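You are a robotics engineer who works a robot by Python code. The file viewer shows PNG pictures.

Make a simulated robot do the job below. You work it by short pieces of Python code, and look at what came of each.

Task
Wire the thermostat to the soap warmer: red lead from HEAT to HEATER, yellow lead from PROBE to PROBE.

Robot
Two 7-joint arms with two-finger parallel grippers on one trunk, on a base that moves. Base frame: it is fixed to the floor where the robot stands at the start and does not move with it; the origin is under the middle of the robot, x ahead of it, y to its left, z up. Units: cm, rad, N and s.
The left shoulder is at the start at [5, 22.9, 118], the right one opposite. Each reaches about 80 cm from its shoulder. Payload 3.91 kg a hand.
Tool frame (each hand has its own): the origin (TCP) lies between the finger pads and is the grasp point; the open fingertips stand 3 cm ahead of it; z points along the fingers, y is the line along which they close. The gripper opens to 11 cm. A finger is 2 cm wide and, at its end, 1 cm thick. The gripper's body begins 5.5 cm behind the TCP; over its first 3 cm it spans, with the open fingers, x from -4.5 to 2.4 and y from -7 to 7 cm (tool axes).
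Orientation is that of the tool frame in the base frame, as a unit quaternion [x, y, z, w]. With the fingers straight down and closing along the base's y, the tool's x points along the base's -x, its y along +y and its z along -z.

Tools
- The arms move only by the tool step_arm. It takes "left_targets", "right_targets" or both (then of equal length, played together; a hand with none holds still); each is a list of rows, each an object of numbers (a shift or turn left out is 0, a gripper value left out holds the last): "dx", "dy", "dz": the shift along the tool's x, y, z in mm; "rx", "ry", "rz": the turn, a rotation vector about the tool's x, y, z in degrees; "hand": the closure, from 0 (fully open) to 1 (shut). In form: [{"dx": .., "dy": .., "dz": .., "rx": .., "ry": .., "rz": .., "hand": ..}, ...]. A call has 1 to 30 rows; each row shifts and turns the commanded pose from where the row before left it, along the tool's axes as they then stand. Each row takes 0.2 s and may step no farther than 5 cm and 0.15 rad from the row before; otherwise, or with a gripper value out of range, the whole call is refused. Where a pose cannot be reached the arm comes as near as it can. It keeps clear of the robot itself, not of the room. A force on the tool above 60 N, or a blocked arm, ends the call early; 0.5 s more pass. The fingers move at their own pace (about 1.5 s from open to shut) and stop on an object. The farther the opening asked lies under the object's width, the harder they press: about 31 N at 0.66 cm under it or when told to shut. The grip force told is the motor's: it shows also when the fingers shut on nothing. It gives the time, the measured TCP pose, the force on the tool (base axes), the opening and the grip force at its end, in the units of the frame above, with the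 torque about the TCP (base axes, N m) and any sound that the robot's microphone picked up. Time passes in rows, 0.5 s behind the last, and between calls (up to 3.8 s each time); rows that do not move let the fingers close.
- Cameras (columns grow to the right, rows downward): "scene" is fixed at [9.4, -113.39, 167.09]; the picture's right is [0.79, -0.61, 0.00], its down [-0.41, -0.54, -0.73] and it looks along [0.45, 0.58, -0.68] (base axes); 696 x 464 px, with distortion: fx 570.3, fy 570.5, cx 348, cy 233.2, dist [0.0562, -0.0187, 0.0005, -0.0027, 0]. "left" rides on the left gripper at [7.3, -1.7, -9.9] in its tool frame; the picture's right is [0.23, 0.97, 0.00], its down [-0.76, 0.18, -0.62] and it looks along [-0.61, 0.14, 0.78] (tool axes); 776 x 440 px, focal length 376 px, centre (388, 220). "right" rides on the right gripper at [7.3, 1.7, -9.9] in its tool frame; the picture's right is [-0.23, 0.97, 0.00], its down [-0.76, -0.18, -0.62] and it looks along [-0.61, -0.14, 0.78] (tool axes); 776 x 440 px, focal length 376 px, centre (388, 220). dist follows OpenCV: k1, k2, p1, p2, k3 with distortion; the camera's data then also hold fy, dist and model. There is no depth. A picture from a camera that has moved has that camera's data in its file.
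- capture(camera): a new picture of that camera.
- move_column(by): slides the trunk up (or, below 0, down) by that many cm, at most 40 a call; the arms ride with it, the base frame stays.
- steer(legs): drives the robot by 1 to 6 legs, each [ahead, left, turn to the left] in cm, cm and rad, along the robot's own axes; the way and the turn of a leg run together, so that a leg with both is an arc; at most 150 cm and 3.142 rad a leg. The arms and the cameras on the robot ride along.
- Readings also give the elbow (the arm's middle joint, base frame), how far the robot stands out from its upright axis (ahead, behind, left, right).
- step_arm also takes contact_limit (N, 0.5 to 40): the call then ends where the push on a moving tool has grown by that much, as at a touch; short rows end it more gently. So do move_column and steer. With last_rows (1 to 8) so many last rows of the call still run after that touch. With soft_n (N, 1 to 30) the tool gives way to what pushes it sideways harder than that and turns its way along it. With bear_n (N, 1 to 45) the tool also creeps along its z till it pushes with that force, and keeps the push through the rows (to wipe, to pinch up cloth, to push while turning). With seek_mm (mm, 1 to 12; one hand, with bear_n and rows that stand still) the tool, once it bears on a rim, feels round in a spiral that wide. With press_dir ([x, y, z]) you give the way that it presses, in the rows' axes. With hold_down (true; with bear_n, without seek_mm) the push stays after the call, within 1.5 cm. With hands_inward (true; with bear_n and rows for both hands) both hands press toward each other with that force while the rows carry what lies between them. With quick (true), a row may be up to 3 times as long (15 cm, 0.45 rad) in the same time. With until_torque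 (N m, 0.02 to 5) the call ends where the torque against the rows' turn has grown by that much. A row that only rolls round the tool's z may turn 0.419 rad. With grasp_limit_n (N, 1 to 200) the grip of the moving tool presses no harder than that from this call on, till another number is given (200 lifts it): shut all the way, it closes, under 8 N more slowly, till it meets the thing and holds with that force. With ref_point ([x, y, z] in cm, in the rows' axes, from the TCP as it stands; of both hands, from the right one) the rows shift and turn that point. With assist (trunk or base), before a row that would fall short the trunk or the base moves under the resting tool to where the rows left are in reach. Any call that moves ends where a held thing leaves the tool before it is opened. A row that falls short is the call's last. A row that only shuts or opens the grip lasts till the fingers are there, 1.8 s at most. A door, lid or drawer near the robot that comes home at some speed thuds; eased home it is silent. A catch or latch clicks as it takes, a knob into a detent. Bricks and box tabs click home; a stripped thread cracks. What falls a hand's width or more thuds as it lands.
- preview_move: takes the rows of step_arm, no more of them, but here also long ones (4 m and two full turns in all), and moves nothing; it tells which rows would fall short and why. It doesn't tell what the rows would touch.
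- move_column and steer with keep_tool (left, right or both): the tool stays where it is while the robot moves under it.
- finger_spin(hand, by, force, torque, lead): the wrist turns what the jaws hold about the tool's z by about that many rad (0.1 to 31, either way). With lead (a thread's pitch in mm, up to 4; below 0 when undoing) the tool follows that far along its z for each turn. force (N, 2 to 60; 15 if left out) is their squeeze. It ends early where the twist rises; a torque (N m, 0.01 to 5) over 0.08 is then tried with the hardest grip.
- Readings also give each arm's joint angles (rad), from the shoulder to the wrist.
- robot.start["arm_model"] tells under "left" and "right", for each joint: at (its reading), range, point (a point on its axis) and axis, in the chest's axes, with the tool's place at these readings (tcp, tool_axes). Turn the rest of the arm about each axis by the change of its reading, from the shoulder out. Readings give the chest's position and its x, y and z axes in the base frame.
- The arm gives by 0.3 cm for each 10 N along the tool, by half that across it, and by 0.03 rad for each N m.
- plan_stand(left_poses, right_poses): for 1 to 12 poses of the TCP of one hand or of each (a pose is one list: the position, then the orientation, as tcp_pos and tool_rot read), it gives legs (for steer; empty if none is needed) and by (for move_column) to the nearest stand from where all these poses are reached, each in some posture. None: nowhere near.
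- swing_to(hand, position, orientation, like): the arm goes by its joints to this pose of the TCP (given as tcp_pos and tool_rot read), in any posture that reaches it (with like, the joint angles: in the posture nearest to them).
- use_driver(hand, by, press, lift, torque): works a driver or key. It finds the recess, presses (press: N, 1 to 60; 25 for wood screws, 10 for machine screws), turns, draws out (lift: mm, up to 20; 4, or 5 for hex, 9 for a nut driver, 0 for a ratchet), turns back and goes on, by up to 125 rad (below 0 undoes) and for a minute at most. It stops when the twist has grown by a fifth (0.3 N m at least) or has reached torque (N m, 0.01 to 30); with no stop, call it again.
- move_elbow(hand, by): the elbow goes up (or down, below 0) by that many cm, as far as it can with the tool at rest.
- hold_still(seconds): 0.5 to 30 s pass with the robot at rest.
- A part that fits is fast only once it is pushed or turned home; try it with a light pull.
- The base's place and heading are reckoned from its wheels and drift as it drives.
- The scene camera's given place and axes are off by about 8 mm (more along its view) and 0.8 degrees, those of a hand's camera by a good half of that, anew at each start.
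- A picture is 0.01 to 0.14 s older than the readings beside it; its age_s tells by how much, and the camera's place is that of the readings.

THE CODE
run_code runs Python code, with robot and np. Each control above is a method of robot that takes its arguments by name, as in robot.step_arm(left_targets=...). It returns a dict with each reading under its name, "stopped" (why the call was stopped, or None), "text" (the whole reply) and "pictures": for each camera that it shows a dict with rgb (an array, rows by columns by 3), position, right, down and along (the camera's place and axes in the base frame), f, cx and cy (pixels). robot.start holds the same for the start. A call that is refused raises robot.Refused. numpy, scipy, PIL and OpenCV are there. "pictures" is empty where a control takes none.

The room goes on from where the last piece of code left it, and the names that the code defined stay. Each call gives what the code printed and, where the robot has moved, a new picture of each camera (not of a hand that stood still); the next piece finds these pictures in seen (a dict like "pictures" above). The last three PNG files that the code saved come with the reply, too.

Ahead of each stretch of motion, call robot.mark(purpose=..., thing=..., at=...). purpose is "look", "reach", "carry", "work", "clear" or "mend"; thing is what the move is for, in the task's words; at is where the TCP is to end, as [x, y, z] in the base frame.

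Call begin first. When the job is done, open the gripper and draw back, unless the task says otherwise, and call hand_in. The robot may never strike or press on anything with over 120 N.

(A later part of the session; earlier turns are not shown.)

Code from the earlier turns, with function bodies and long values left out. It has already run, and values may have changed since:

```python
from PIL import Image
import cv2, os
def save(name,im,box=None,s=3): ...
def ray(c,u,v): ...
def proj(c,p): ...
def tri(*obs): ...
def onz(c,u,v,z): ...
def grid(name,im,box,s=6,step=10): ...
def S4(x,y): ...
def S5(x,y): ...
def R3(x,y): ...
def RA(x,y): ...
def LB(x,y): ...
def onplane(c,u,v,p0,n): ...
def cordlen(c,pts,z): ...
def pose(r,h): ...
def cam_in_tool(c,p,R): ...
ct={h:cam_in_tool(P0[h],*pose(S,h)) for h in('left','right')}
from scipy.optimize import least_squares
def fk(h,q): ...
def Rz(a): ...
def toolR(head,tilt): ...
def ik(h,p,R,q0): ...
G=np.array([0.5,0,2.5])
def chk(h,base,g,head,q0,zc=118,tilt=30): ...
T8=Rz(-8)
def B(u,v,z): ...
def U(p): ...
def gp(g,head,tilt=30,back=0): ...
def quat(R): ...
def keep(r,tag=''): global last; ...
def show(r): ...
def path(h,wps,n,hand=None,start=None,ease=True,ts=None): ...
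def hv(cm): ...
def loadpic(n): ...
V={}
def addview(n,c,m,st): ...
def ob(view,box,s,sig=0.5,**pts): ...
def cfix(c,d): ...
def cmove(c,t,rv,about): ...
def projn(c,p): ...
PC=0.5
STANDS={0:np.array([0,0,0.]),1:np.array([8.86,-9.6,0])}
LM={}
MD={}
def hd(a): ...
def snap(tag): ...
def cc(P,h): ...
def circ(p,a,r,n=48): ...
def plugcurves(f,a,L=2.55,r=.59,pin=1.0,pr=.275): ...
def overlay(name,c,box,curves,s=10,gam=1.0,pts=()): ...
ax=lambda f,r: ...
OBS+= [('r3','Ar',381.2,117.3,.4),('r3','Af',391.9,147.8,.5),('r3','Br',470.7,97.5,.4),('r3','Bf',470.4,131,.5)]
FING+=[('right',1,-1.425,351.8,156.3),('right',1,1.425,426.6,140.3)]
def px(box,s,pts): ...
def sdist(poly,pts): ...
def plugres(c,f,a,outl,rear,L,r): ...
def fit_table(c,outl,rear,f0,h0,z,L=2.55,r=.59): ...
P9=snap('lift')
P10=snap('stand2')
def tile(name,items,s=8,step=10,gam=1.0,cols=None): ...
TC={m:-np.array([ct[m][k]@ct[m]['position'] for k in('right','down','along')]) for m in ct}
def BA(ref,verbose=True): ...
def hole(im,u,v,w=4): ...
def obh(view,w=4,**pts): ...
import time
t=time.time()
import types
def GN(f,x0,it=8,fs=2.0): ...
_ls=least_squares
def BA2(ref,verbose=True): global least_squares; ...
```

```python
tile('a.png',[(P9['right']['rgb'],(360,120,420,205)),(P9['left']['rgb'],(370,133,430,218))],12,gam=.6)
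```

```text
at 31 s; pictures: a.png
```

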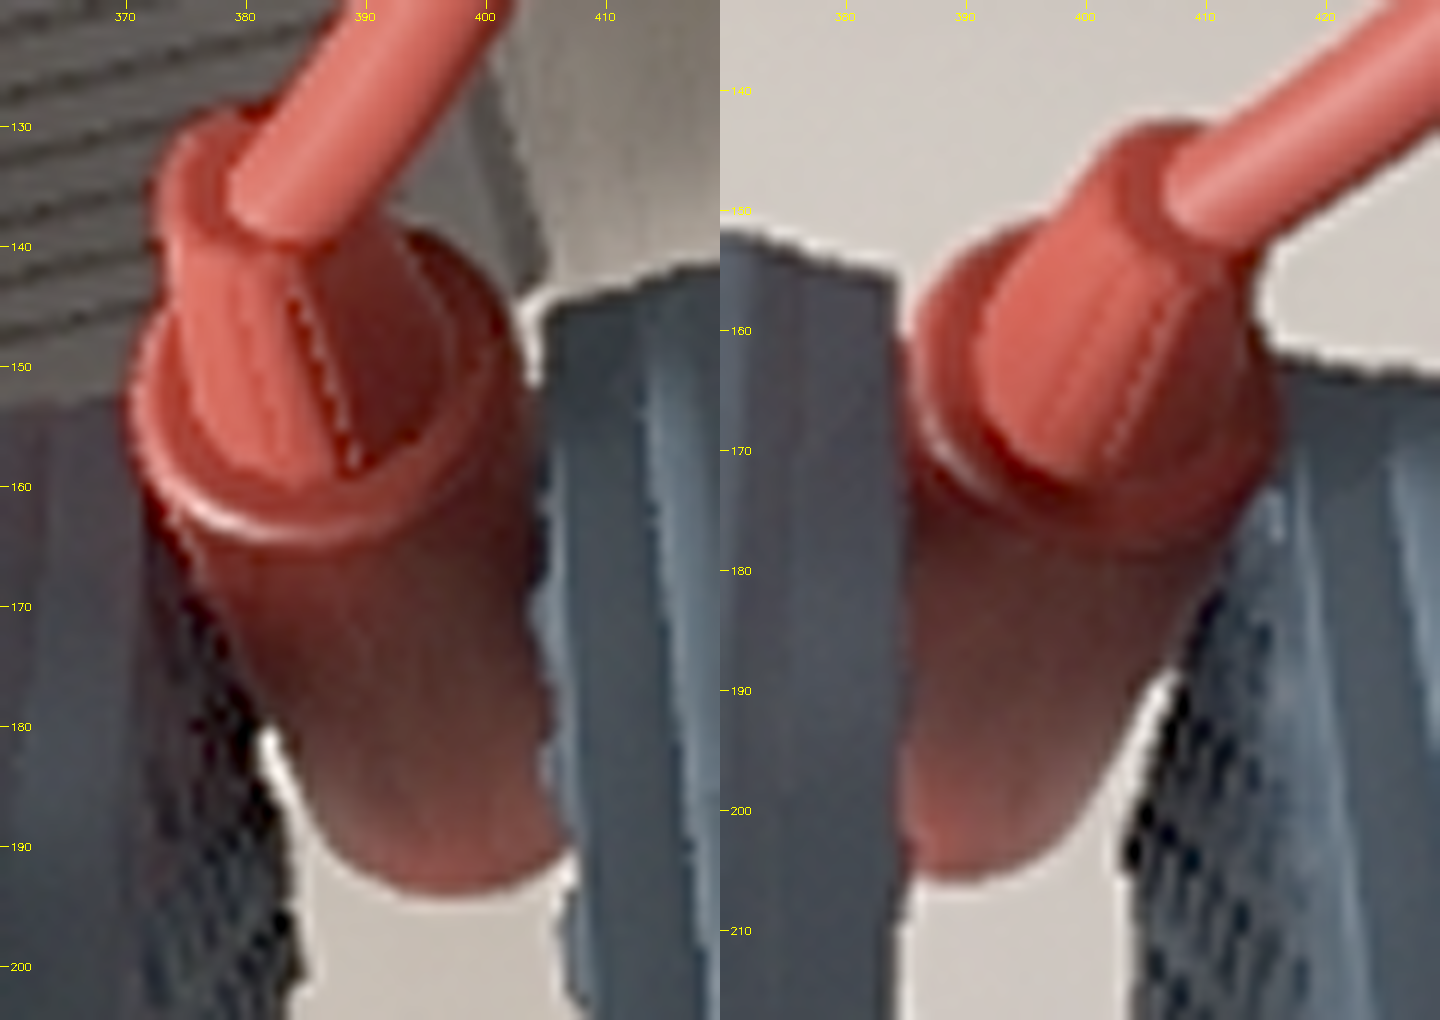

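```python
R30=toolR(0,30)
def camH(h,rgb=None):
    c=cfix(ct[h],MD[h]);e=dict(c);e['position']=R30@(c['position']-G)
    for k in('right','down','along'): e[k]=R30@c[k]
    if rgb is not None: e['rgb']=rgb
    return e
def axv(yaw,pitch):
    y,p=np.radians([yaw,pitch]);return np.array([np.cos(p)*np.cos(y),np.cos(p)*np.sin(y),np.sin(p)])
def fit_hand(h,outl,rear,L=2.54,r=.58,f0=1.8,sp=1.5,sf=.1):
    c=camH(h)
    def f(x): return np.r_[plugres(c,x[:3],axv(x[3]*20,x[4]*20),outl,rear,x[5],x[6])/.4,(x[5]-L)/.04,(x[6]-r)/.01,(x[0]-f0)/sf,x[1]/.1,x[3]*20/1.5,x[4]*20/sp]
    x0=np.array([f0,0,-.05,0,0,L,r]);s=least_squares(lambda d:f(x0+d-1),np.ones(7),diff_step=3e-3);x=x0+s.x-1
    print(h,'front',x[:3].round(3),'yaw %.1f pitch %.1f L %.2f r %.3f rms %.2f'%(x[3]*20,x[4]*20,x[5],x[6],np.sqrt(np.mean(s.fun**2))))
    return x[:3],axv(x[3]*20,x[4]*20)
bxr=(360,120,420,205);bxl=(370,133,430,218)
oR=px(bxr,12,[(130,400),(150,490),(210,600),(275,730),(310,820),(350,872),(400,893),(450,898),(510,888),(565,850),(525,350),(500,280)])
rR=px(bxr,12,[(160,305),(130,400),(160,490),(230,535),(300,548),(380,530),(525,350),(500,280),(440,232)])
oL=px(bxl,12,[(x-720,y) for x,y in[(915,878),(960,882),(1010,870),(1060,835),(1105,770),(1150,680),(1200,590),(1283,420),(912,340),(945,270)]])
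rL=px(bxl,12,[(x-720,y) for x,y in[(1030,218),(980,238),(945,270),(912,340),(915,430),(980,510),(1080,552),(1170,548),(1283,420)]])
IH={'right':fit_hand('right',oR,rR),'left':fit_hand('left',oL,rL)}
overlay('a.png',camH('right',P9['right']['rgb']),bxr,plugcurves(*IH['right'],r=.58),10,gam=.6)
overlay('b.png',camH('left',P9['left']['rgb']),bxl,plugcurves(*IH['left'],r=.58),10,gam=.6)
```

```text
right front [ 1.723 -0.015 -0.144] yaw -0.4 pitch -0.2 L 2.54 r 0.598 rms 0.77
left front [ 1.836 -0.027 -0.089] yaw 0.2 pitch -0.7 L 2.53 r 0.574 rms 0.42
at 31 s; pictures: a.png, b.png
```

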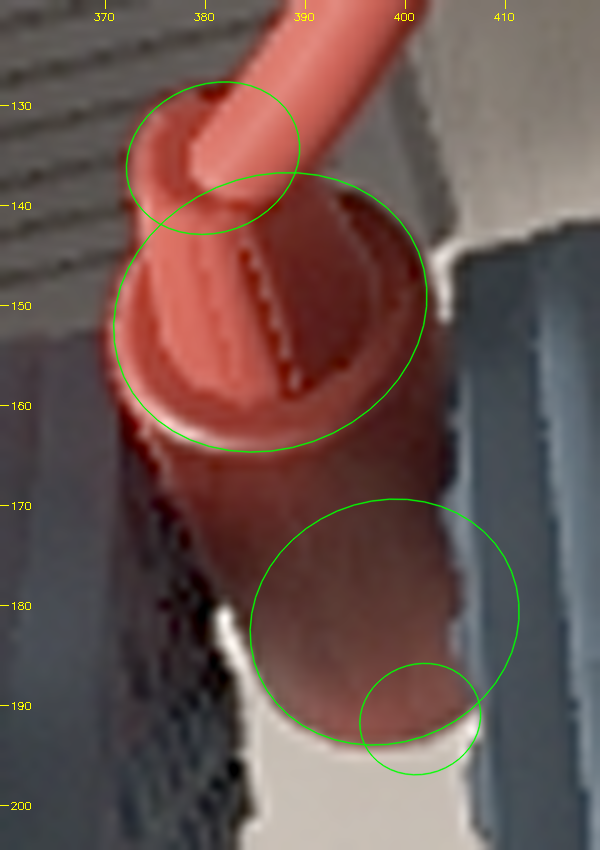

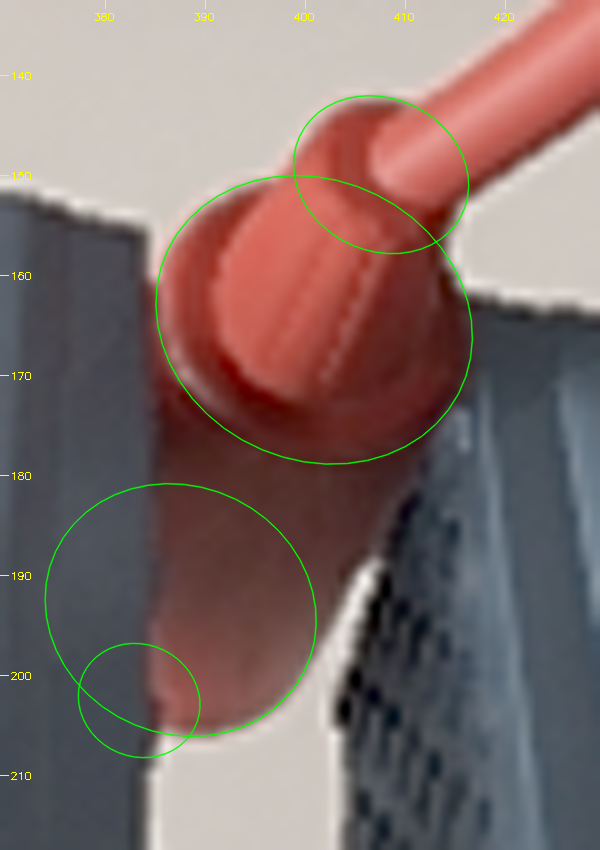

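```python
PIN=1.0
def tipH(h): return IH[h][0]+PIN*IH[h][1]
def at_socket(h,sock,gap,up=0,head=.2,tilt=30):
    R=toolR(head-8,tilt);t=G+R30.T@tipH(h)
    return np.array(sock)-gap*(T8@hd(head))+[0,0,up]-R@t,R
wl=[gp((55.2,-62.5,106),0),gp((60,-62.8,96),0),at_socket('left',LM['HEAT'],3.5,.8)]
wr=[gp((55.2,-86.3,106),0),gp((60,-86.3,96),0),at_socket('right',LM['HEATER'],3.5,.8)]
rl=path('left',wl,14);rr=path('right',wr,14)
pv=robot.preview_move(left_targets=rl,right_targets=rr);print(pv['text'])
if 'every row' in pv['text']:
    robot.mark(purpose='carry',thing='red lead',at=list(wl[-1][0]))
    r=keep(robot.step_arm(left_targets=rl,right_targets=rr),'presock');show(r)
```

```text
every row is in reach
stopped None t 34.7 base [1.68, -59.88, -0.139] chest [1.7, -59.96, 118.29]
left G [ 64.61 -63.09  89.86] head -0.3 tilt 30.1 roll -0.3 F [ 0.1  0.  -0.5] open 1.05 31.0 q [ 1.57  0.09 -1.88  1.44  1.06 -1.19  1.54]
right G [ 65.22 -86.16  89.85] head 0.3 tilt 30.1 roll -0.1 F [-1.1 -1.  -0.2] open 1.11 31.6 q [ 1.7   0.93 -2.05  1.79 -2.08  0.88 -2.04]
at 35 s; pictures: scene, right, left
```

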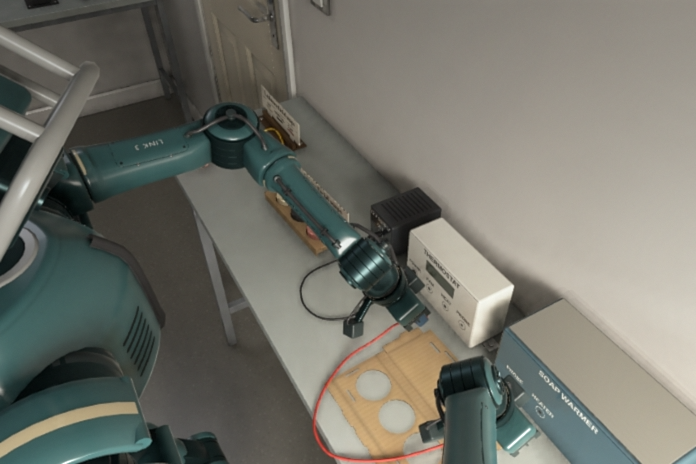

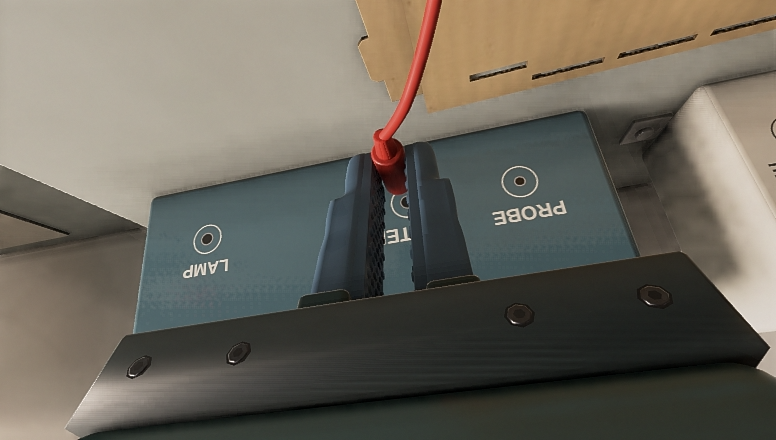

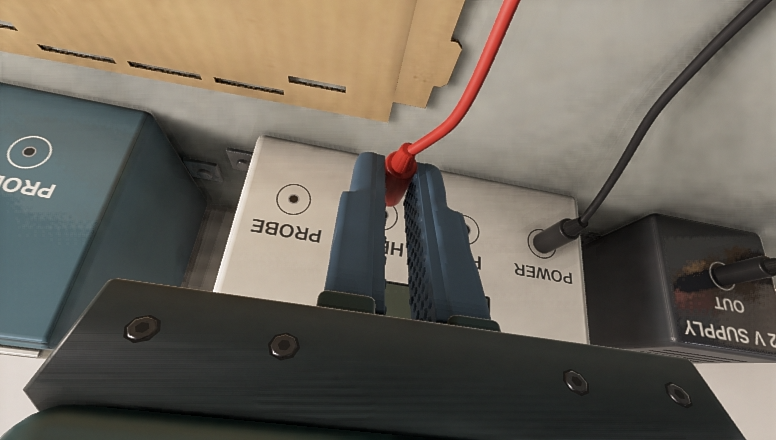

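```python
from scipy.ndimage import map_coordinates
P11=snap('presock')
NU=T8@hd(.2)
def ringfit(c,ctr,dark,R0=None,angs=None,w=.22,thr=18,dbg=None):
    g=c['rgb'].astype(float).mean(2)*(-1 if dark else 1)
    e1=np.cross([0,0,1.],NU);e2=np.array([0,0,1.]);ctr=np.array(ctr,float);R=R0 or .88
    for it in range(3):
        pts=[]
        for a in (np.arange(0,360,5) if angs is None else angs):
            d=np.cos(np.radians(a))*e1+np.sin(np.radians(a))*e2;rs=np.linspace(R-w,R+w,45)
            q=projn(c,ctr+rs[:,None]*d)
            if q.min()<1 or q[:,0].max()>774: continue
            pr=map_coordinates(g,[q[:,1],q[:,0]],order=1);k=pr.argmax()
            if k<6 or k>38 or pr[k]-max(pr[:3].mean(),pr[-3:].mean())<thr: continue
            wt=np.clip(pr-(pr[k]+max(pr[:3].mean(),pr[-3:].mean()))/2,0,None);rr=(wt*rs).sum()/wt.sum()
            pts.append([rr*np.cos(np.radians(a)),rr*np.sin(np.radians(a))])
        pts=np.array(pts)
        s=_ls(lambda x:np.r_[np.hypot(pts[:,0]-x[0],pts[:,1]-x[1])-x[2],(x[2]-R)*(100 if R0 else 0)],[0,0,R],loss='soft_l1',f_scale=.015)
        if dbg is not None and it==2: dbg+= [ctr+p[0]*e1+p[1]*e2 for p in pts]
        ctr=ctr+s.x[0]*e1+s.x[1]*e2;R=s.x[2];w=.18
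    return ctr,R,len(pts),np.std(s.fun[:-1])
for h,names in(('left',[('TPROBE',1),('WPROBE',0)]),('right',[('WPROBE',0),('LAMP',0)])):
    c=cc(P11,h)
    for n,dk in names:
        u,v=projn(c,LM[n])[0];hh=hole(c['rgb'],*hole(c['rgb'],u,v,9),7)
        o=onplane(c,hh[0]+.5,hh[1]+.5,LM[n],NU)
        ctr,R,k,sd=ringfit(c,o,dk)
        print(h,n,'pred',np.round([u,v],1),'hole',np.round(hh,2),'ring',projn(c,ctr)[0].round(2),'R %.3f n %d sd %.3f'%(R,k,sd),U(ctr-LM[n]))
tile('a.png',[(P11['left']['rgb'],(365,180,500,260)),(P11['right']['rgb'],(370,170,430,250))],9,gam=.8)
```

```text
left TPROBE pred [286.9 201.1] hole [293.19 198.55] ring [293.31 198.75] R 0.866 n 72 sd 0.006 [-0.01  0.3  -0.2 ]
left WPROBE pred [ 20.7 153.9] hole [ 28.77 151.17] ring [ 29.33 151.48] R 0.869 n 72 sd 0.004 [-0.    0.29 -0.21]
right WPROBE pred [518.  184.5] hole [519.46 180.78] ring [519.14 180.93] R 0.864 n 72 sd 0.005 [ 0.    0.1  -0.19]
right LAMP pred [204.2 242. ] hole [206.71 238.52] ring [206.97 238.58] R 0.855 n 72 sd 0.007 [ 0.    0.16 -0.19]
at 35 s; pictures: none, as the robot has not moved
```

View /workdir/runs/start0/a.png

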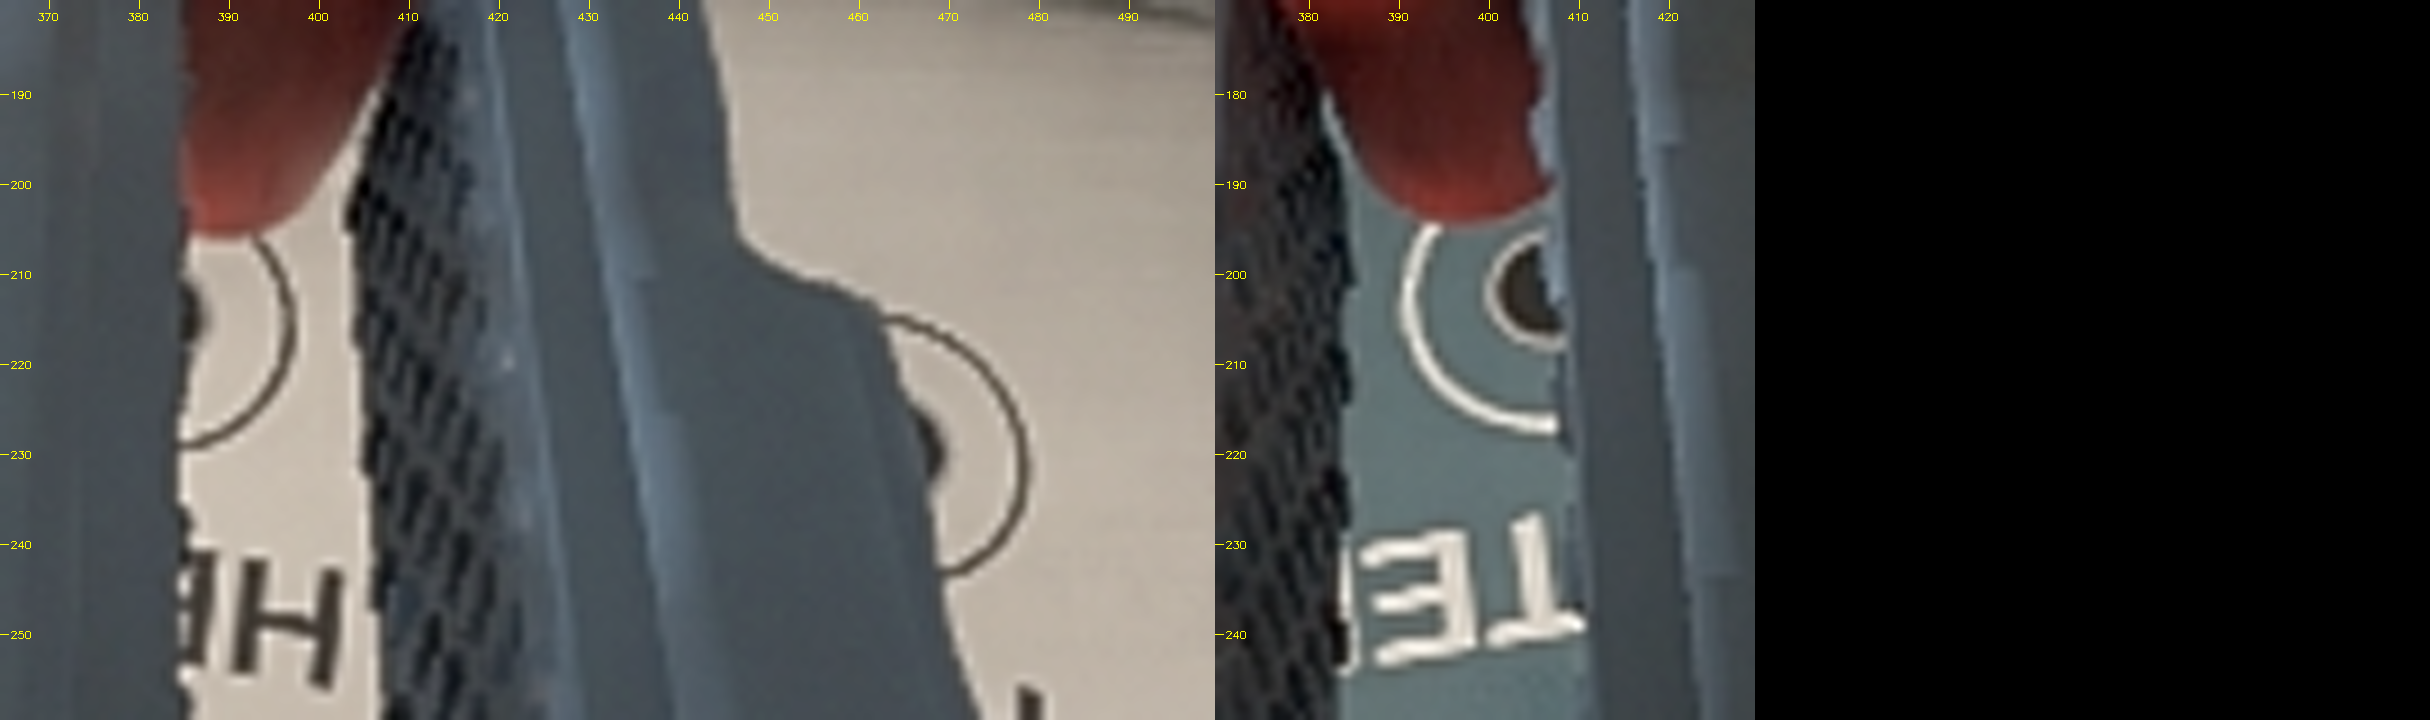

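```python
def mkmask(polys,d=3):
    m=np.zeros((440,776),np.uint8)
    for p in polys: cv2.fillPoly(m,[np.array(p,np.int32)],1)
    return cv2.dilate(m,np.ones((d,d),np.uint8))
MASK={'left':mkmask([[(357,150),(386,152),(385,320),(320,300),(339,190),(349,190)],[(385,140),(420,140),(420,175),(403,193),(396,204),(385,206)],[(403,200),(415,160),(442,165),(447,206),(463,213),(492,320),(408,320),(404,230)],[(0,260),(776,355),(776,440),(0,440)]]),
      'right':mkmask([[(348,153),(374,150),(385,200),(384,300),(310,295),(328,198),(342,196)],[(370,125),(405,140),(408,190),(398,194),(387,191)],[(404,143),(434,140),(440,177),(451,178),(475,280),(413,295),(406,200)],[(100,335),(776,240),(776,440),(0,440)]])}
DARK=dict(FAN=1,HEAT=1,TPROBE=1,POWER=1,WPROBE=0,HEATER=0,LAMP=0)
E1=np.cross([0,0,1.],NU);E2=np.array([0,0,1.]);RR=.865
def ringpts(c,mask,ctr,dark,w,thr=15):
    g=c['rgb'].astype(float).mean(2)*(-1 if dark else 1);out=[];rs=np.linspace(RR-w,RR+w,45)
    for a in np.radians(np.arange(0,360,6)):
        d=np.cos(a)*E1+np.sin(a)*E2;q=projn(c,ctr+rs[:,None]*d)
        if q.min()<2 or q[:,0].max()>773 or q[:,1].max()>437: continue
        if mask[q[:,1].round().astype(int),q[:,0].round().astype(int)].any(): continue
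        pr=map_coordinates(g,[q[:,1],q[:,0]],order=1);k=pr.argmax();bg=max(pr[:3].mean(),pr[-3:].mean())
        if k<5 or k>39 or pr[k]-bg<thr: continue
        wt=np.clip(pr-(pr[k]+bg)/2,0,None);out.append(projn(c,ctr+(wt*rs).sum()/wt.sum()*d)[0])
    return np.array(out)
def backp(c,q,p0):
    d=np.outer((q[:,0]-c['cx']+PC)/c['f'],c['right'])+np.outer((q[:,1]-c['cy']+PC)/c['f'],c['down'])+c['along']
    return c['position']+d*(((p0-c['position'])@NU)/(d@NU))[:,None]
def panel(h,pic,names,seed,mask=None,img=None,box=None):
    """camera pose against the panels from the printed rings; seed = a socket whose hole is in full view"""
    c0=cfix(pic,MD[h]);mask=MASK[h] if mask is None else mask
    u,v=projn(c0,LM[seed])[0];hh=hole(c0['rgb'],*hole(c0['rgb'],u,v,9),7)
    t0=LM[seed]-backp(c0,np.array([hh]),LM[seed])[0];x=np.r_[t0,0,0,0]
    tcp=c0['position']+np.c_[c0['right'],c0['down'],c0['along']]@TC[h]
    cam=lambda x:cmove(c0,x[:3],x[3:],tcp);RC={n:LM[n]+.03*NU for n in names}
    for w in(.25,.17,.15):
        pts={n:ringpts(cam(x),mask,RC[n],DARK[n],w) for n in names};pts={n:p for n,p in pts.items() if len(p)>5}
        def f(x):
            c=cam(x);return np.concatenate([(np.linalg.norm(backp(c,p,RC[n])-RC[n],axis=1)-RR)/.03 for n,p in pts.items()]+[x[:3]/.25,x[3:]/.005])
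        x=GN(f,x,6,1.).x
    c=cam(x);cen={}
    for n,p in pts.items():
        q=backp(c,p,RC[n])-RC[n];a,b=q@E1,q@E2
        s=_ls(lambda y:np.hypot(a-y[0],b-y[1])-RR,[0,0],loss='soft_l1',f_scale=.015).x
        cen[n]=(LM[n]+s[0]*E1+s[1]*E2,len(p),s)
    print(h,'shift',U(x[:3]),'turn',np.degrees(T8.T@x[3:]).round(2),{n:(k,s.round(3).tolist()) for n,(p,k,s) in cen.items()})
    if img: overlay(img,c,box,[circ(RC[n],NU,RR) for n in names],5)
    return c,cen
cL,cenL=panel('left',P11['left'],['FAN','HEAT','TPROBE','WPROBE'],'TPROBE')
cR,cenR=panel('right',P11['right'],['HEATER','WPROBE','LAMP'],'WPROBE')
addview('l11',P11['left'],'left',2);addview('r11',P11['right'],'right',2)
for v,c,cen in(('l11',cL,cenL),('r11',cR,cenR)):
    for n,(p,k,s) in cen.items(): OBS.append((v,n,*projn(c,p)[0],.2 if k>50 else .3))
CV=BA2(2)
for k in('FAN','HEAT','TPROBE','WPROBE','HEATER','LAMP'): print(k,U(LM[k]))
```

```text
left shift [ 0.08 -0.29  0.16] turn [-0.08 -0.08 -0.12] {'FAN': (21, [-0.001, -0.002]), 'HEAT': (16, [0.004, -0.002]), 'TPROBE': (60, [-0.002, 0.001]), 'WPROBE': (60, [0.001, -0.0])}
right shift [ 0.01 -0.05  0.2 ] turn [-0.14  0.02 -0.33] {'HEATER': (19, [-0.002, 0.001]), 'WPROBE': (60, [0.001, -0.0]), 'LAMP': (60, [-0.0, -0.0])}
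rms 0.55 fw,fz 0.95 2.98 {0: array([ 0.026, -0.524, -0.001]), 1: array([-0.077, -0.331, -0.   ])}
left [-0.25 -0.53 -0.05] [0.42 0.05 0.39]
right [-0.27 -0.09 -0.33] [ 0.22  0.1  -0.25]
scene [-0.15 -0.05 -0.65] [-0.13 -0.46  0.38]
s 0.31 [] [-0. -0. -0.] [-0.02 -0.07  0.06]
r0 0.29 [] [ 0.    0.01 -0.03] [-0.05 -0.03 -0.02]
l0 0.56 [('YAr', 1.6)] [-0.01  0.    0.02] [ 0.05  0.11 -0.12]
r1 0.22 [] [-0.06  0.04  0.02] [-0.11 -0.08  0.04]
l1 0.48 [] [-0.03 -0.01  0.04] [-0.1  -0.08 -0.14]
r2 0.4 [('pink', 1.5)] [-0.06  0.01 -0.  ] [ 0.02  0.01 -0.06]
l2 0.23 [] [ 0.01 -0.03 -0.03] [ 0.3  -0.02  0.13]
r3 0.1 [] [ 0.02  0.01 -0.03] [-0.02  0.    0.03]
r9 0.12 [] [-0.   -0.04 -0.01] [ 0.08 -0.04  0.07]
r10 0.04 [] [ 0.03 -0.05 -0.02] [0.26 0.18 0.05]
l10 0.11 [] [ 0.03  0.03 -0.  ] [-0.03  0.17 -0.05]
l11 0.03 [] [-0.12  0.01  0.02] [-0.01 -0.09 -0.06]
r11 0.03 [] [ 0.02  0.03 -0.03] [-0.04 -0.04  0.03]
FAN [ 71.17 -57.87  88.65]
HEAT [ 71.19 -62.66  88.65]
TPROBE [ 71.22 -67.46  88.65]
WPROBE [ 71.29 -80.28  88.64]
HEATER [ 71.33 -86.26  88.64]
LAMP [ 71.34 -98.21  88.67]
at 35 s; pictures: none, as the robot has not moved
```

```python
def truepose(h,c):
    t=cfix(ct[h],MD[h]);R=np.c_[c['right'],c['down'],c['along']]@np.c_[t['right'],t['down'],t['along']].T
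    return c['position']-R@t['position'],R
def tiperr(h,tp,sock):
    p,R=tp;tip=p+R@(G+R30.T@tipH(h));a=R@R30.T@IH[h][1];d=tip-sock
    print(h,'gap %.3f left %.3f up %.3f | yaw %.2f pitch %.2f'%(-d@NU,d@E1,d[2],np.degrees(np.arcsin(a@E1)),np.degrees(np.arcsin(a[2]))))
IH={'right':fit_hand('right',oR,rR,r=.59,f0=1.76),'left':fit_hand('left',oL,rL,r=.59)}
cL,_=panel('left',P11['left'],['FAN','HEAT','TPROBE','WPROBE'],'TPROBE')
cR,_=panel('right',P11['right'],['HEATER','WPROBE','LAMP'],'WPROBE')
tL,tR=truepose('left',cL),truepose('right',cR)
tiperr('left',tL,LM['HEAT']);tiperr('right',tR,LM['HEATER'])
gl=at_socket('left',LM['HEAT'],.6,head=.3,tilt=30.3);gr=at_socket('right',LM['HEATER'],.6,head=.3,tilt=30.1)
robot.mark(purpose='carry',thing='red lead',at=list(gl[0]))
r=keep(robot.step_arm(left_targets=path('left',[gl],5,start=tL),right_targets=path('right',[gr],5,start=tR)),'align');show(r)
```

```text
right front [ 1.725 -0.014 -0.147] yaw -0.3 pitch -0.1 L 2.53 r 0.600 rms 0.69
left front [ 1.868 -0.027 -0.106] yaw 0.2 pitch -0.7 L 2.53 r 0.578 rms 0.50
left shift [ 0.05 -0.11 -0.  ] turn [-0.09 -0.15 -0.07] {'FAN': (21, [-0.001, -0.002]), 'HEAT': (17, [0.003, 0.001]), 'TPROBE': (60, [-0.002, 0.001]), 'WPROBE': (60, [0.001, -0.0])}
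right shift [-0.    0.04  0.03] turn [-0.05 -0.08 -0.17] {'HEATER': (19, [0.001, -0.001]), 'WPROBE': (60, [-0.0, 0.0]), 'LAMP': (60, [-0.0, -0.0])}
left gap 3.782 left -0.451 up 1.032 | yaw -0.19 pitch -0.48
right gap 3.405 left 0.140 up 1.020 | yaw -0.11 pitch -0.13
stopped None t 36.2 base [1.67, -59.88, -0.139] chest [1.71, -59.97, 118.29]
left G [ 67.94 -62.5   88.72] head 0.6 tilt 30.3 roll 0.2 F [0.3 1.  0. ] open 1.05 31.1 q [ 1.53  0.06 -1.87  1.28  1.07 -1.15  1.44]
right G [ 67.83 -86.24  88.97] head 0.4 tilt 30.0 roll 0.1 F [ 0.4  0.2 -0.3] open 1.11 30.4 q [ 1.66  0.86 -2.03  1.66 -2.03  0.84 -2.11]
at 36 s; pictures: scene, right, left
```

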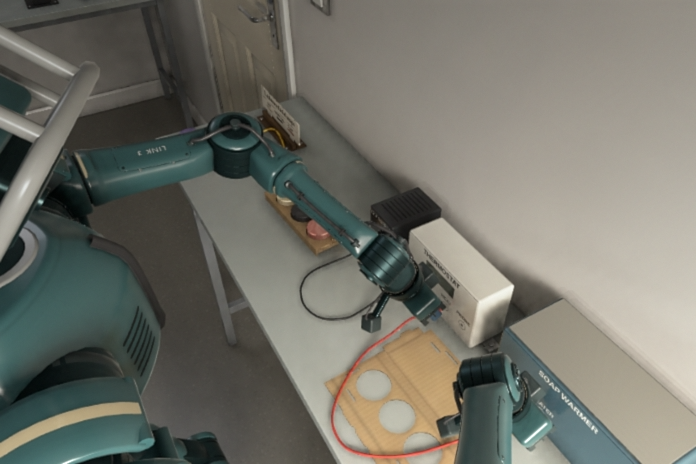

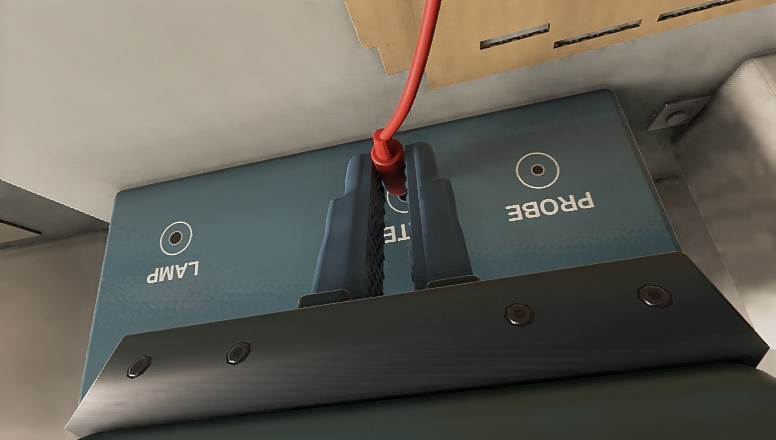

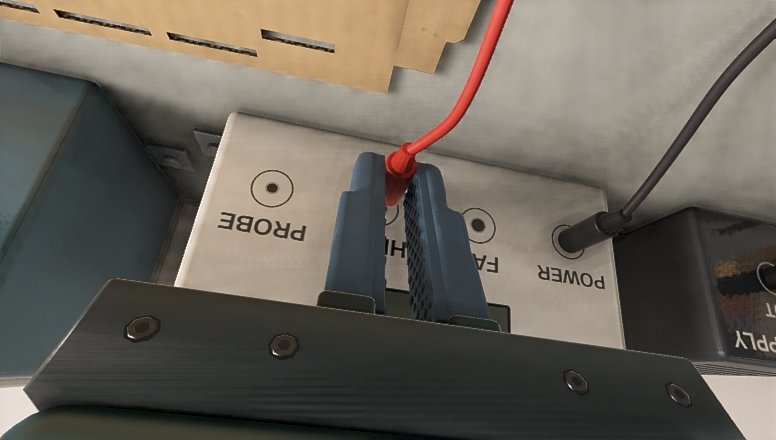

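```python
P12=snap('align')
cL,_=panel('left',P12['left'],['FAN','HEAT','TPROBE'],'TPROBE')
cR,_=panel('right',P12['right'],['HEATER','WPROBE','LAMP'],'WPROBE')
tL,tR=truepose('left',cL),truepose('right',cR)
tiperr('left',tL,LM['HEAT']);tiperr('right',tR,LM['HEATER'])
def worldplug(h,tp,**k):
    p,R=tp;return plugcurves(p+R@(G+R30.T@IH[h][0]),R@R30.T@IH[h][1],**k)
overlay('a.png',cL,(360,140,430,235),worldplug('left',tL)+[circ(LM['HEAT'],NU,RR),circ(LM['HEAT'],NU,.3)],8,gam=.7)
overlay('b.png',cR,(360,130,430,225),worldplug('right',tR)+[circ(LM['HEATER'],NU,RR),circ(LM['HEATER'],NU,.3)],8,gam=.7)
```

```text
left shift [ 0.01 -0.01  0.02] turn [ 0.   -0.08  0.16] {'FAN': (40, [-0.002, -0.0]), 'HEAT': (11, [0.005, 0.003]), 'TPROBE': (60, [-0.0, -0.0])}
right shift [ 0.   -0.05  0.02] turn [-0.06 -0.05 -0.17] {'HEATER': (10, [0.003, 0.001]), 'WPROBE': (60, [-0.0, 0.0]), 'LAMP': (60, [0.0, 0.0])}
left gap 0.452 left 0.101 up -0.044 | yaw 0.81 pitch -0.41
right gap 0.656 left -0.080 up 0.144 | yaw -0.07 pitch -0.06
at 36 s; pictures: a.png, b.png
```

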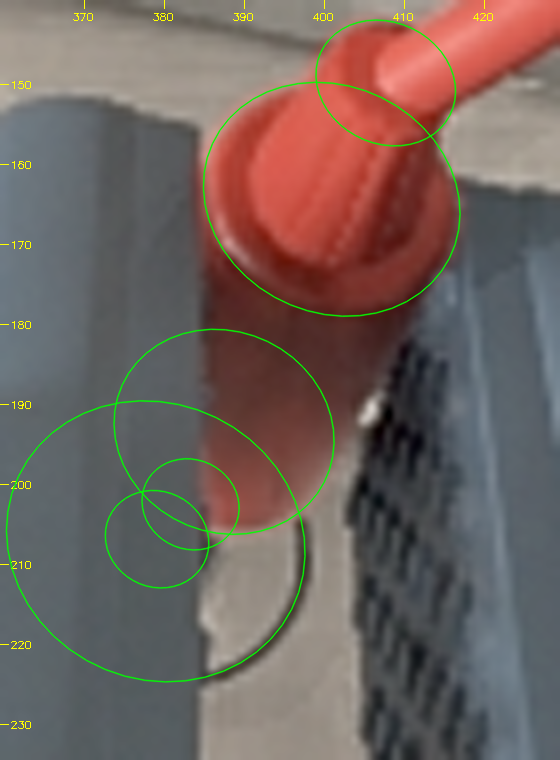

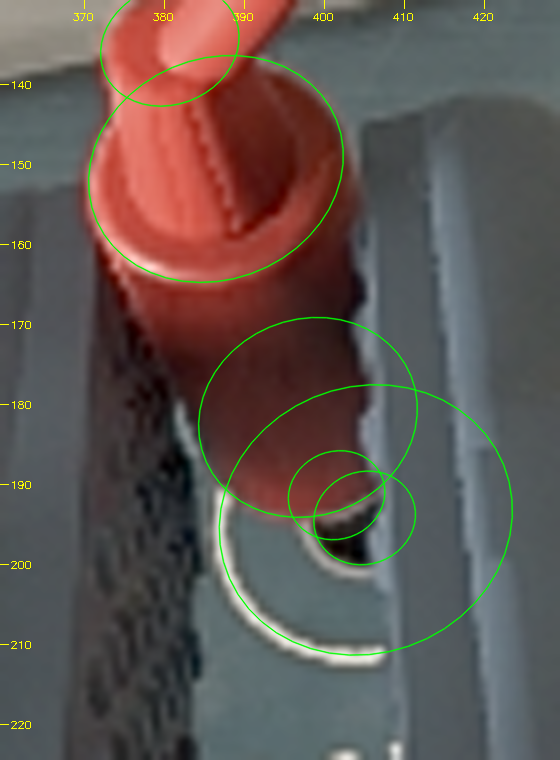

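```python
def slide(tp,steps):
    """rows for shifts given as (forward, left, up) in cm along the socket's axes"""
    R=tp[1];rows=[]
    for s in steps:
        d=10*R.T@(s[0]*NU+s[1]*E1+s[2]*E2);rows.append(dict(dx=float(d[0]),dy=float(d[1]),dz=float(d[2])))
    return rows
steps=[(.15,-.06,.03),(.15,-.04,.01)]+[(.15,0,0)]*9
robot.mark(purpose='work',thing='red lead into HEAT',at=list(at_socket('left',LM['HEAT'],-1)[0]))
r=keep(robot.step_arm(left_targets=slide(tL,steps),contact_limit=10),'pushL');show(r);print(r['text'])
```

```text
stopped stopped in row 9 (left hand): the force on the tool changed by as much as was asked; the commanded pose now lies on the row's line, as far along as the tool got t 38.4 base [1.69, -59.89, -0.139] chest [1.7, -59.99, 118.29]
left G [ 68.61 -62.71  88.83] head 0.4 tilt 29.6 roll -0.1 F [-1.2 -1.2  1.6] open 1.05 31.2 q [ 1.52  0.05 -1.86  1.25  1.09 -1.13  1.4 ]
right G [ 67.79 -86.28  88.95] head 0.4 tilt 30.0 roll 0.1 F [-0.2 -0.1 -0.2] open 1.11 31.5 q [ 1.66  0.86 -2.03  1.66 -2.03  0.84 -2.1 ]
time_s: 38.4
left_tcp_pos: [58.42, -71.54, 91.25]
left_tool_rot: [0.064, 0.965, -0.018, 0.255]
left_ft_force: [-1.3, -1.0, 1.6]
left_wrist_torque: [-0.03, 0.03, -0.08]
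left_opening: 1.05
left_grip_force: 31.2
left_joint angles: [1.522, 0.051, -1.857, 1.246, 1.086, -1.134, 1.395]
left_elbow: [40.62, -42.73, 115.95]
right_tcp_pos: [54.31, -94.77, 91.37]
right_tool_rot: [0.064, 0.964, -0.016, 0.258]
right_ft_force: [-0.2, -0.1, -0.2]
right_wrist_torque: [-0.03, 0.01, -0.01]
right_opening: 1.11
right_grip_force: 31.5
right_joint angles: [1.662, 0.864, -2.033, 1.662, -2.03, 0.841, -2.105]
right_elbow: [21.46, -108.47, 119.3]
left joints allow a turn about the tool's z of: [4.538, -2.443]
trunk travel left (down, up): [-40.3, 10.0]
robot x, y, heading: [1.69, -59.89, -0.139]
stands out: [60.2, 29.5, 29.5, 52.5]
chest position: [1.7, -59.99, 118.29]
chest axes: [[0.9902, -0.1398, 0.0002], [0.1398, 0.9902, 0.0002], [-0.0002, -0.0001, 1.0]]
stopped in row 9 (left hand): the force on the tool changed by as much as was asked; the commanded pose now lies on the row's line, as far along as the tool got
at 38 s; pictures: scene, left
```

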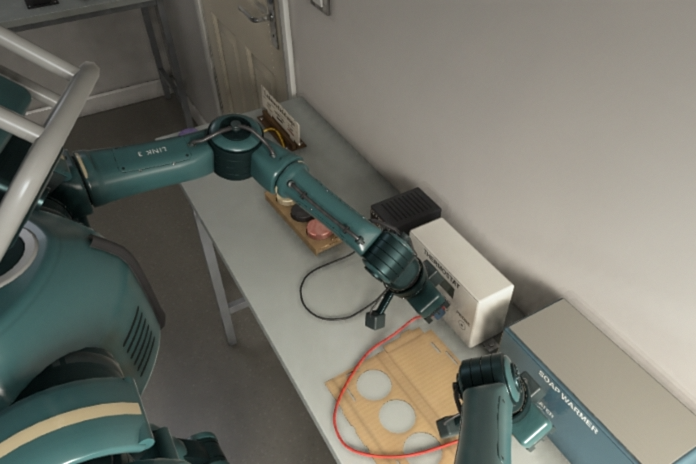

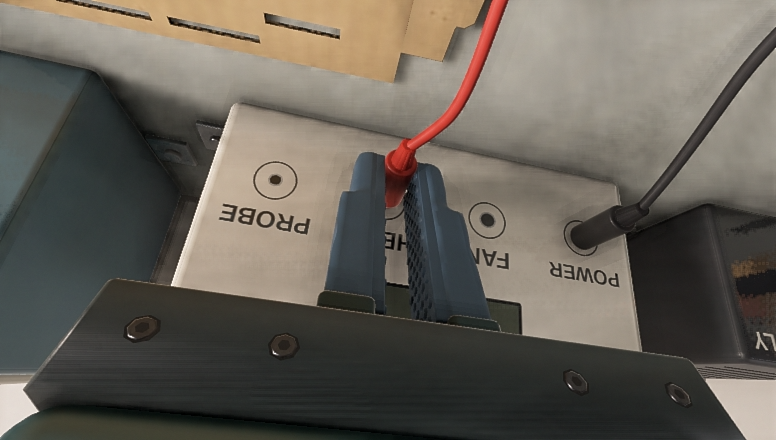

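```python
P13=snap('pushL')
cL,_=panel('left',P13['left'],['FAN','HEAT','TPROBE'],'TPROBE');tL=truepose('left',cL);tiperr('left',tL,LM['HEAT'])
overlay('a.png',cL,(360,130,430,235),worldplug('left',tL)+[circ(LM['HEAT'],NU,RR),circ(LM['HEAT'],NU,.3)],9,gam=.7)
tile('b.png',[(P12['left']['rgb'],(370,130,430,218)),(P13['left']['rgb'],(370,130,430,218))],12,gam=.6)
```

```text
left shift [-0.04 -0.01 -0.07] turn [-0.14 -0.21  0.01] {'FAN': (57, [-0.002, -0.0]), 'HEAT': (6, [0.009, 0.004]), 'TPROBE': (60, [0.001, -0.001])}
left gap -0.191 left -0.052 up 0.039 | yaw 0.35 pitch -0.80
at 38 s; pictures: a.png, b.png
```

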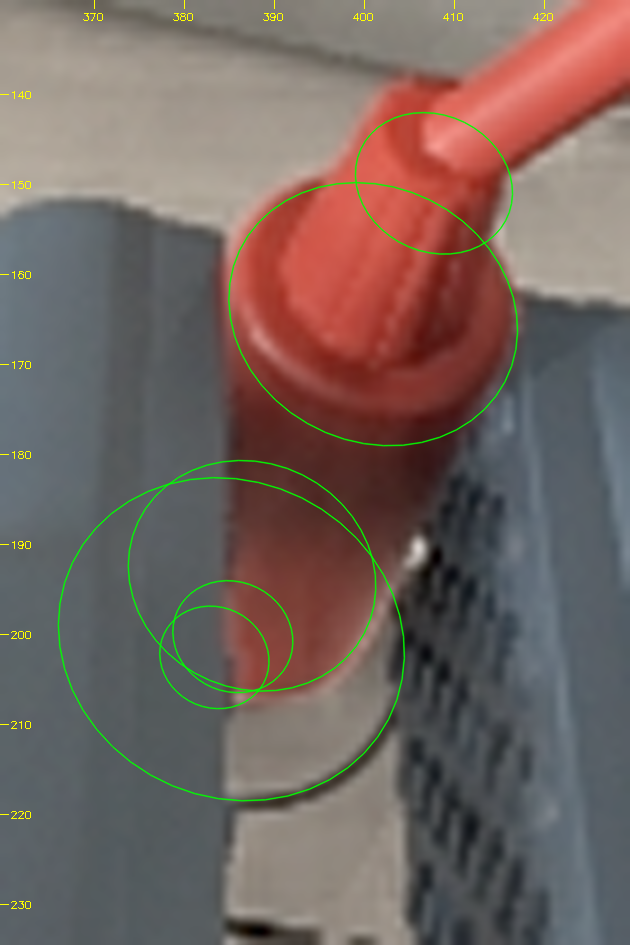

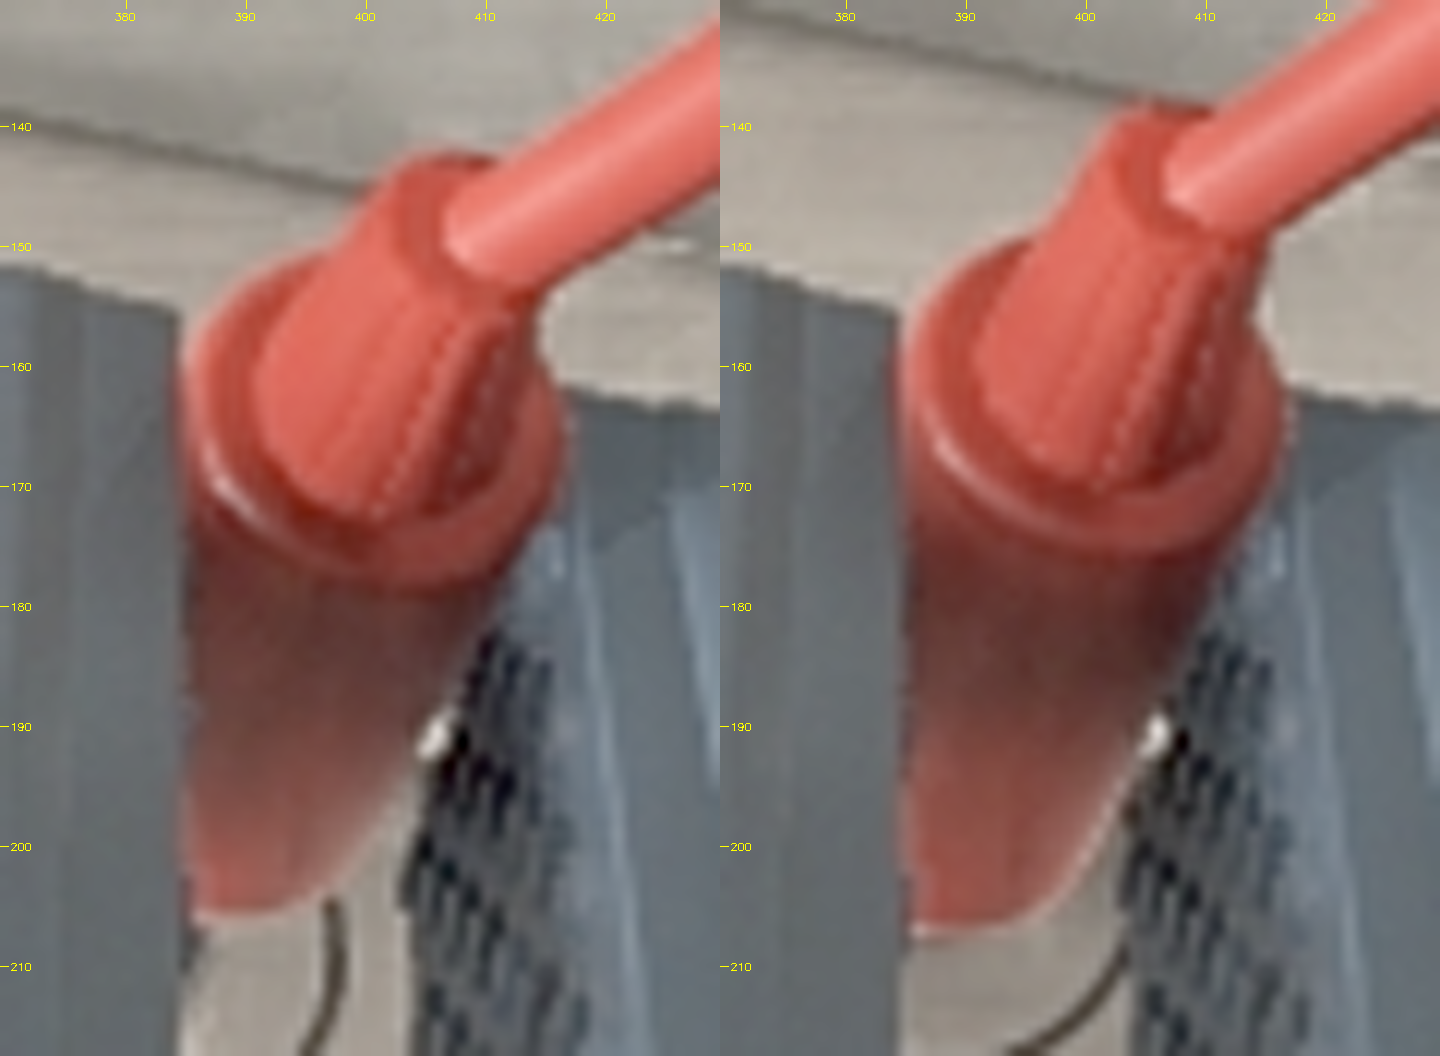

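```python
r=keep(robot.hold_still(seconds=1.5),'hold');print([k for k in r if 'force' in k or 'torque' in k])
for k in r:
    if ('force' in k or 'torque' in k) and np.ndim(r[k]): print(k,(T8.T@np.array(r[k])).round(3))
bxl2=(370,130,430,218)
oL2=px(bxl2,12,[(x-720,y) for x,y in[(915,928),(960,928),(1010,915),(1060,878),(1105,800),(1150,700),(1200,600),(1290,410),(905,330),(945,280)]])
rL2=px(bxl2,12,[(x-720,y) for x,y in[(1025,238),(980,252),(945,280),(905,350),(915,440),(980,515),(1080,553),(1170,545),(1290,410)]])
ih2=fit_hand('left',oL2,rL2,r=.58,sp=10,f0=1.85)
tile('a.png',[(P12['scene']['rgb'],(400,285,470,345)),(P13['scene']['rgb'],(400,285,470,345))],10)
```

```text
['left_ft_force', 'left_mean force', 'left_wrist_torque', 'left_grip_force', 'right_ft_force', 'right_mean force', 'right_wrist_torque', 'right_grip_force']
left_ft_force [-1.492 -3.037 -0.8  ]
left_mean force [-1.09  -2.304 -0.61 ]
left_wrist_torque [-0.076  0.04  -0.08 ]
right_ft_force [-0.721  0.101  0.4  ]
right_mean force [ 0.024  0.114 -0.37 ]
right_wrist_torque [-0.009 -0.011 -0.02 ]
left front [ 1.862 -0.05  -0.041] yaw 0.1 pitch 2.8 L 2.54 r 0.580 rms 0.86
at 40 s; pictures: scene, a.png
```

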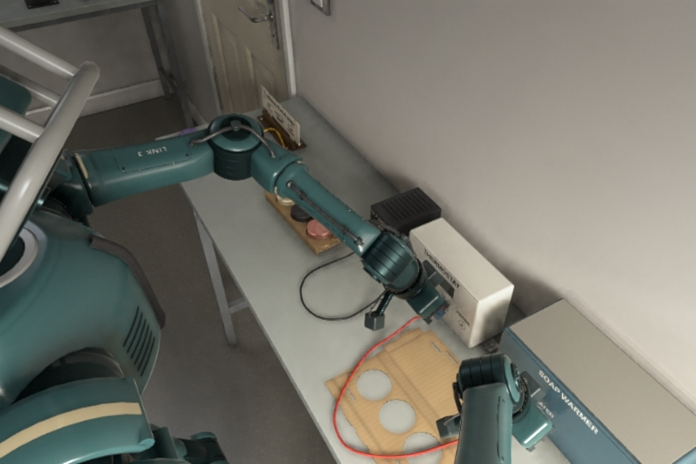

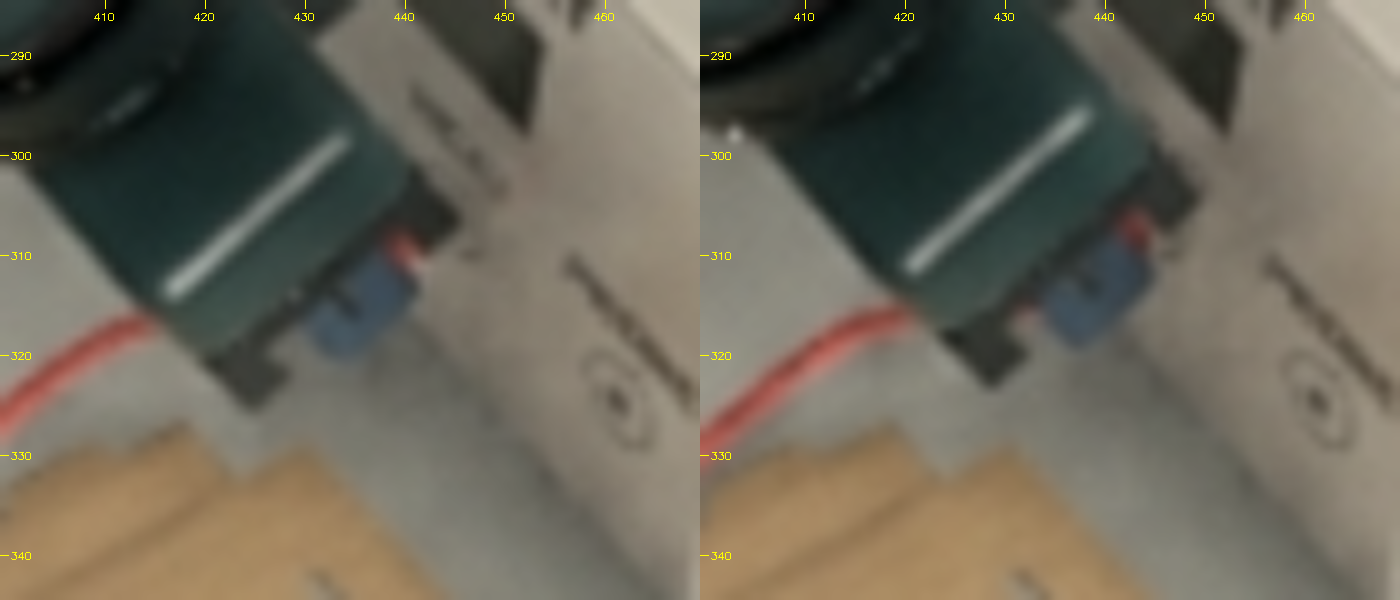

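```python
steps=[(.04,-.05,.10)]+[(.12,0,0)]*9
robot.mark(purpose='work',thing='red lead into HEAT',at=list(at_socket('left',LM['HEAT'],-1)[0]))
r=keep(robot.step_arm(left_targets=slide(tL,steps),contact_limit=15),'pushL2');show(r)
def sounds(r): print({k:r[k] for k in r if 'sound' in k or 'heard' in k},[l for l in r['text'].split('\n') if any(w in l for w in('click','sound','heard','seek','felt','sank'))])
sounds(r)
pic=robot.capture(camera='left')['pictures']['left']
cL,_=panel('left',pic,['FAN','HEAT','TPROBE'],'TPROBE');tL=truepose('left',cL);tiperr('left',tL,LM['HEAT'])
overlay('a.png',cL,(360,130,430,235),worldplug('left',tL)+[circ(LM['HEAT'],NU,RR)],9,gam=.7)
```

```text
stopped stopped in row 10 (left hand): the force on the tool changed by as much as was asked; the commanded pose now lies on the row's line, as far along as the tool got t 42.7 base [1.69, -59.89, -0.139] chest [1.68, -59.97, 118.29]
left G [ 69.02 -62.67  88.79] head 0.4 tilt 29.6 roll -0.1 F [-2.9  0.1  1. ] open 1.05 31.3 q [ 1.52  0.04 -1.85  1.22  1.09 -1.14  1.38]
right G [ 67.93 -86.42  88.86] head 0.4 tilt 30.1 roll 0.1 F [ 0.4  0.5 -0.7] open 1.11 30.9 q [ 1.66  0.86 -2.03  1.66 -2.03  0.84 -2.1 ]
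{'heard': 'snap'} ['heard: snap']
left shift [0.04 0.03 0.01] turn [-0.11 -0.25 -0.02] {'FAN': (60, [-0.003, -0.0]), 'HEAT': (6, [0.011, 0.003]), 'TPROBE': (60, [0.001, -0.001])}
left gap -0.610 left -0.052 up 0.092 | yaw 0.48 pitch -0.93
at 43 s; pictures: scene, left, a.png
```

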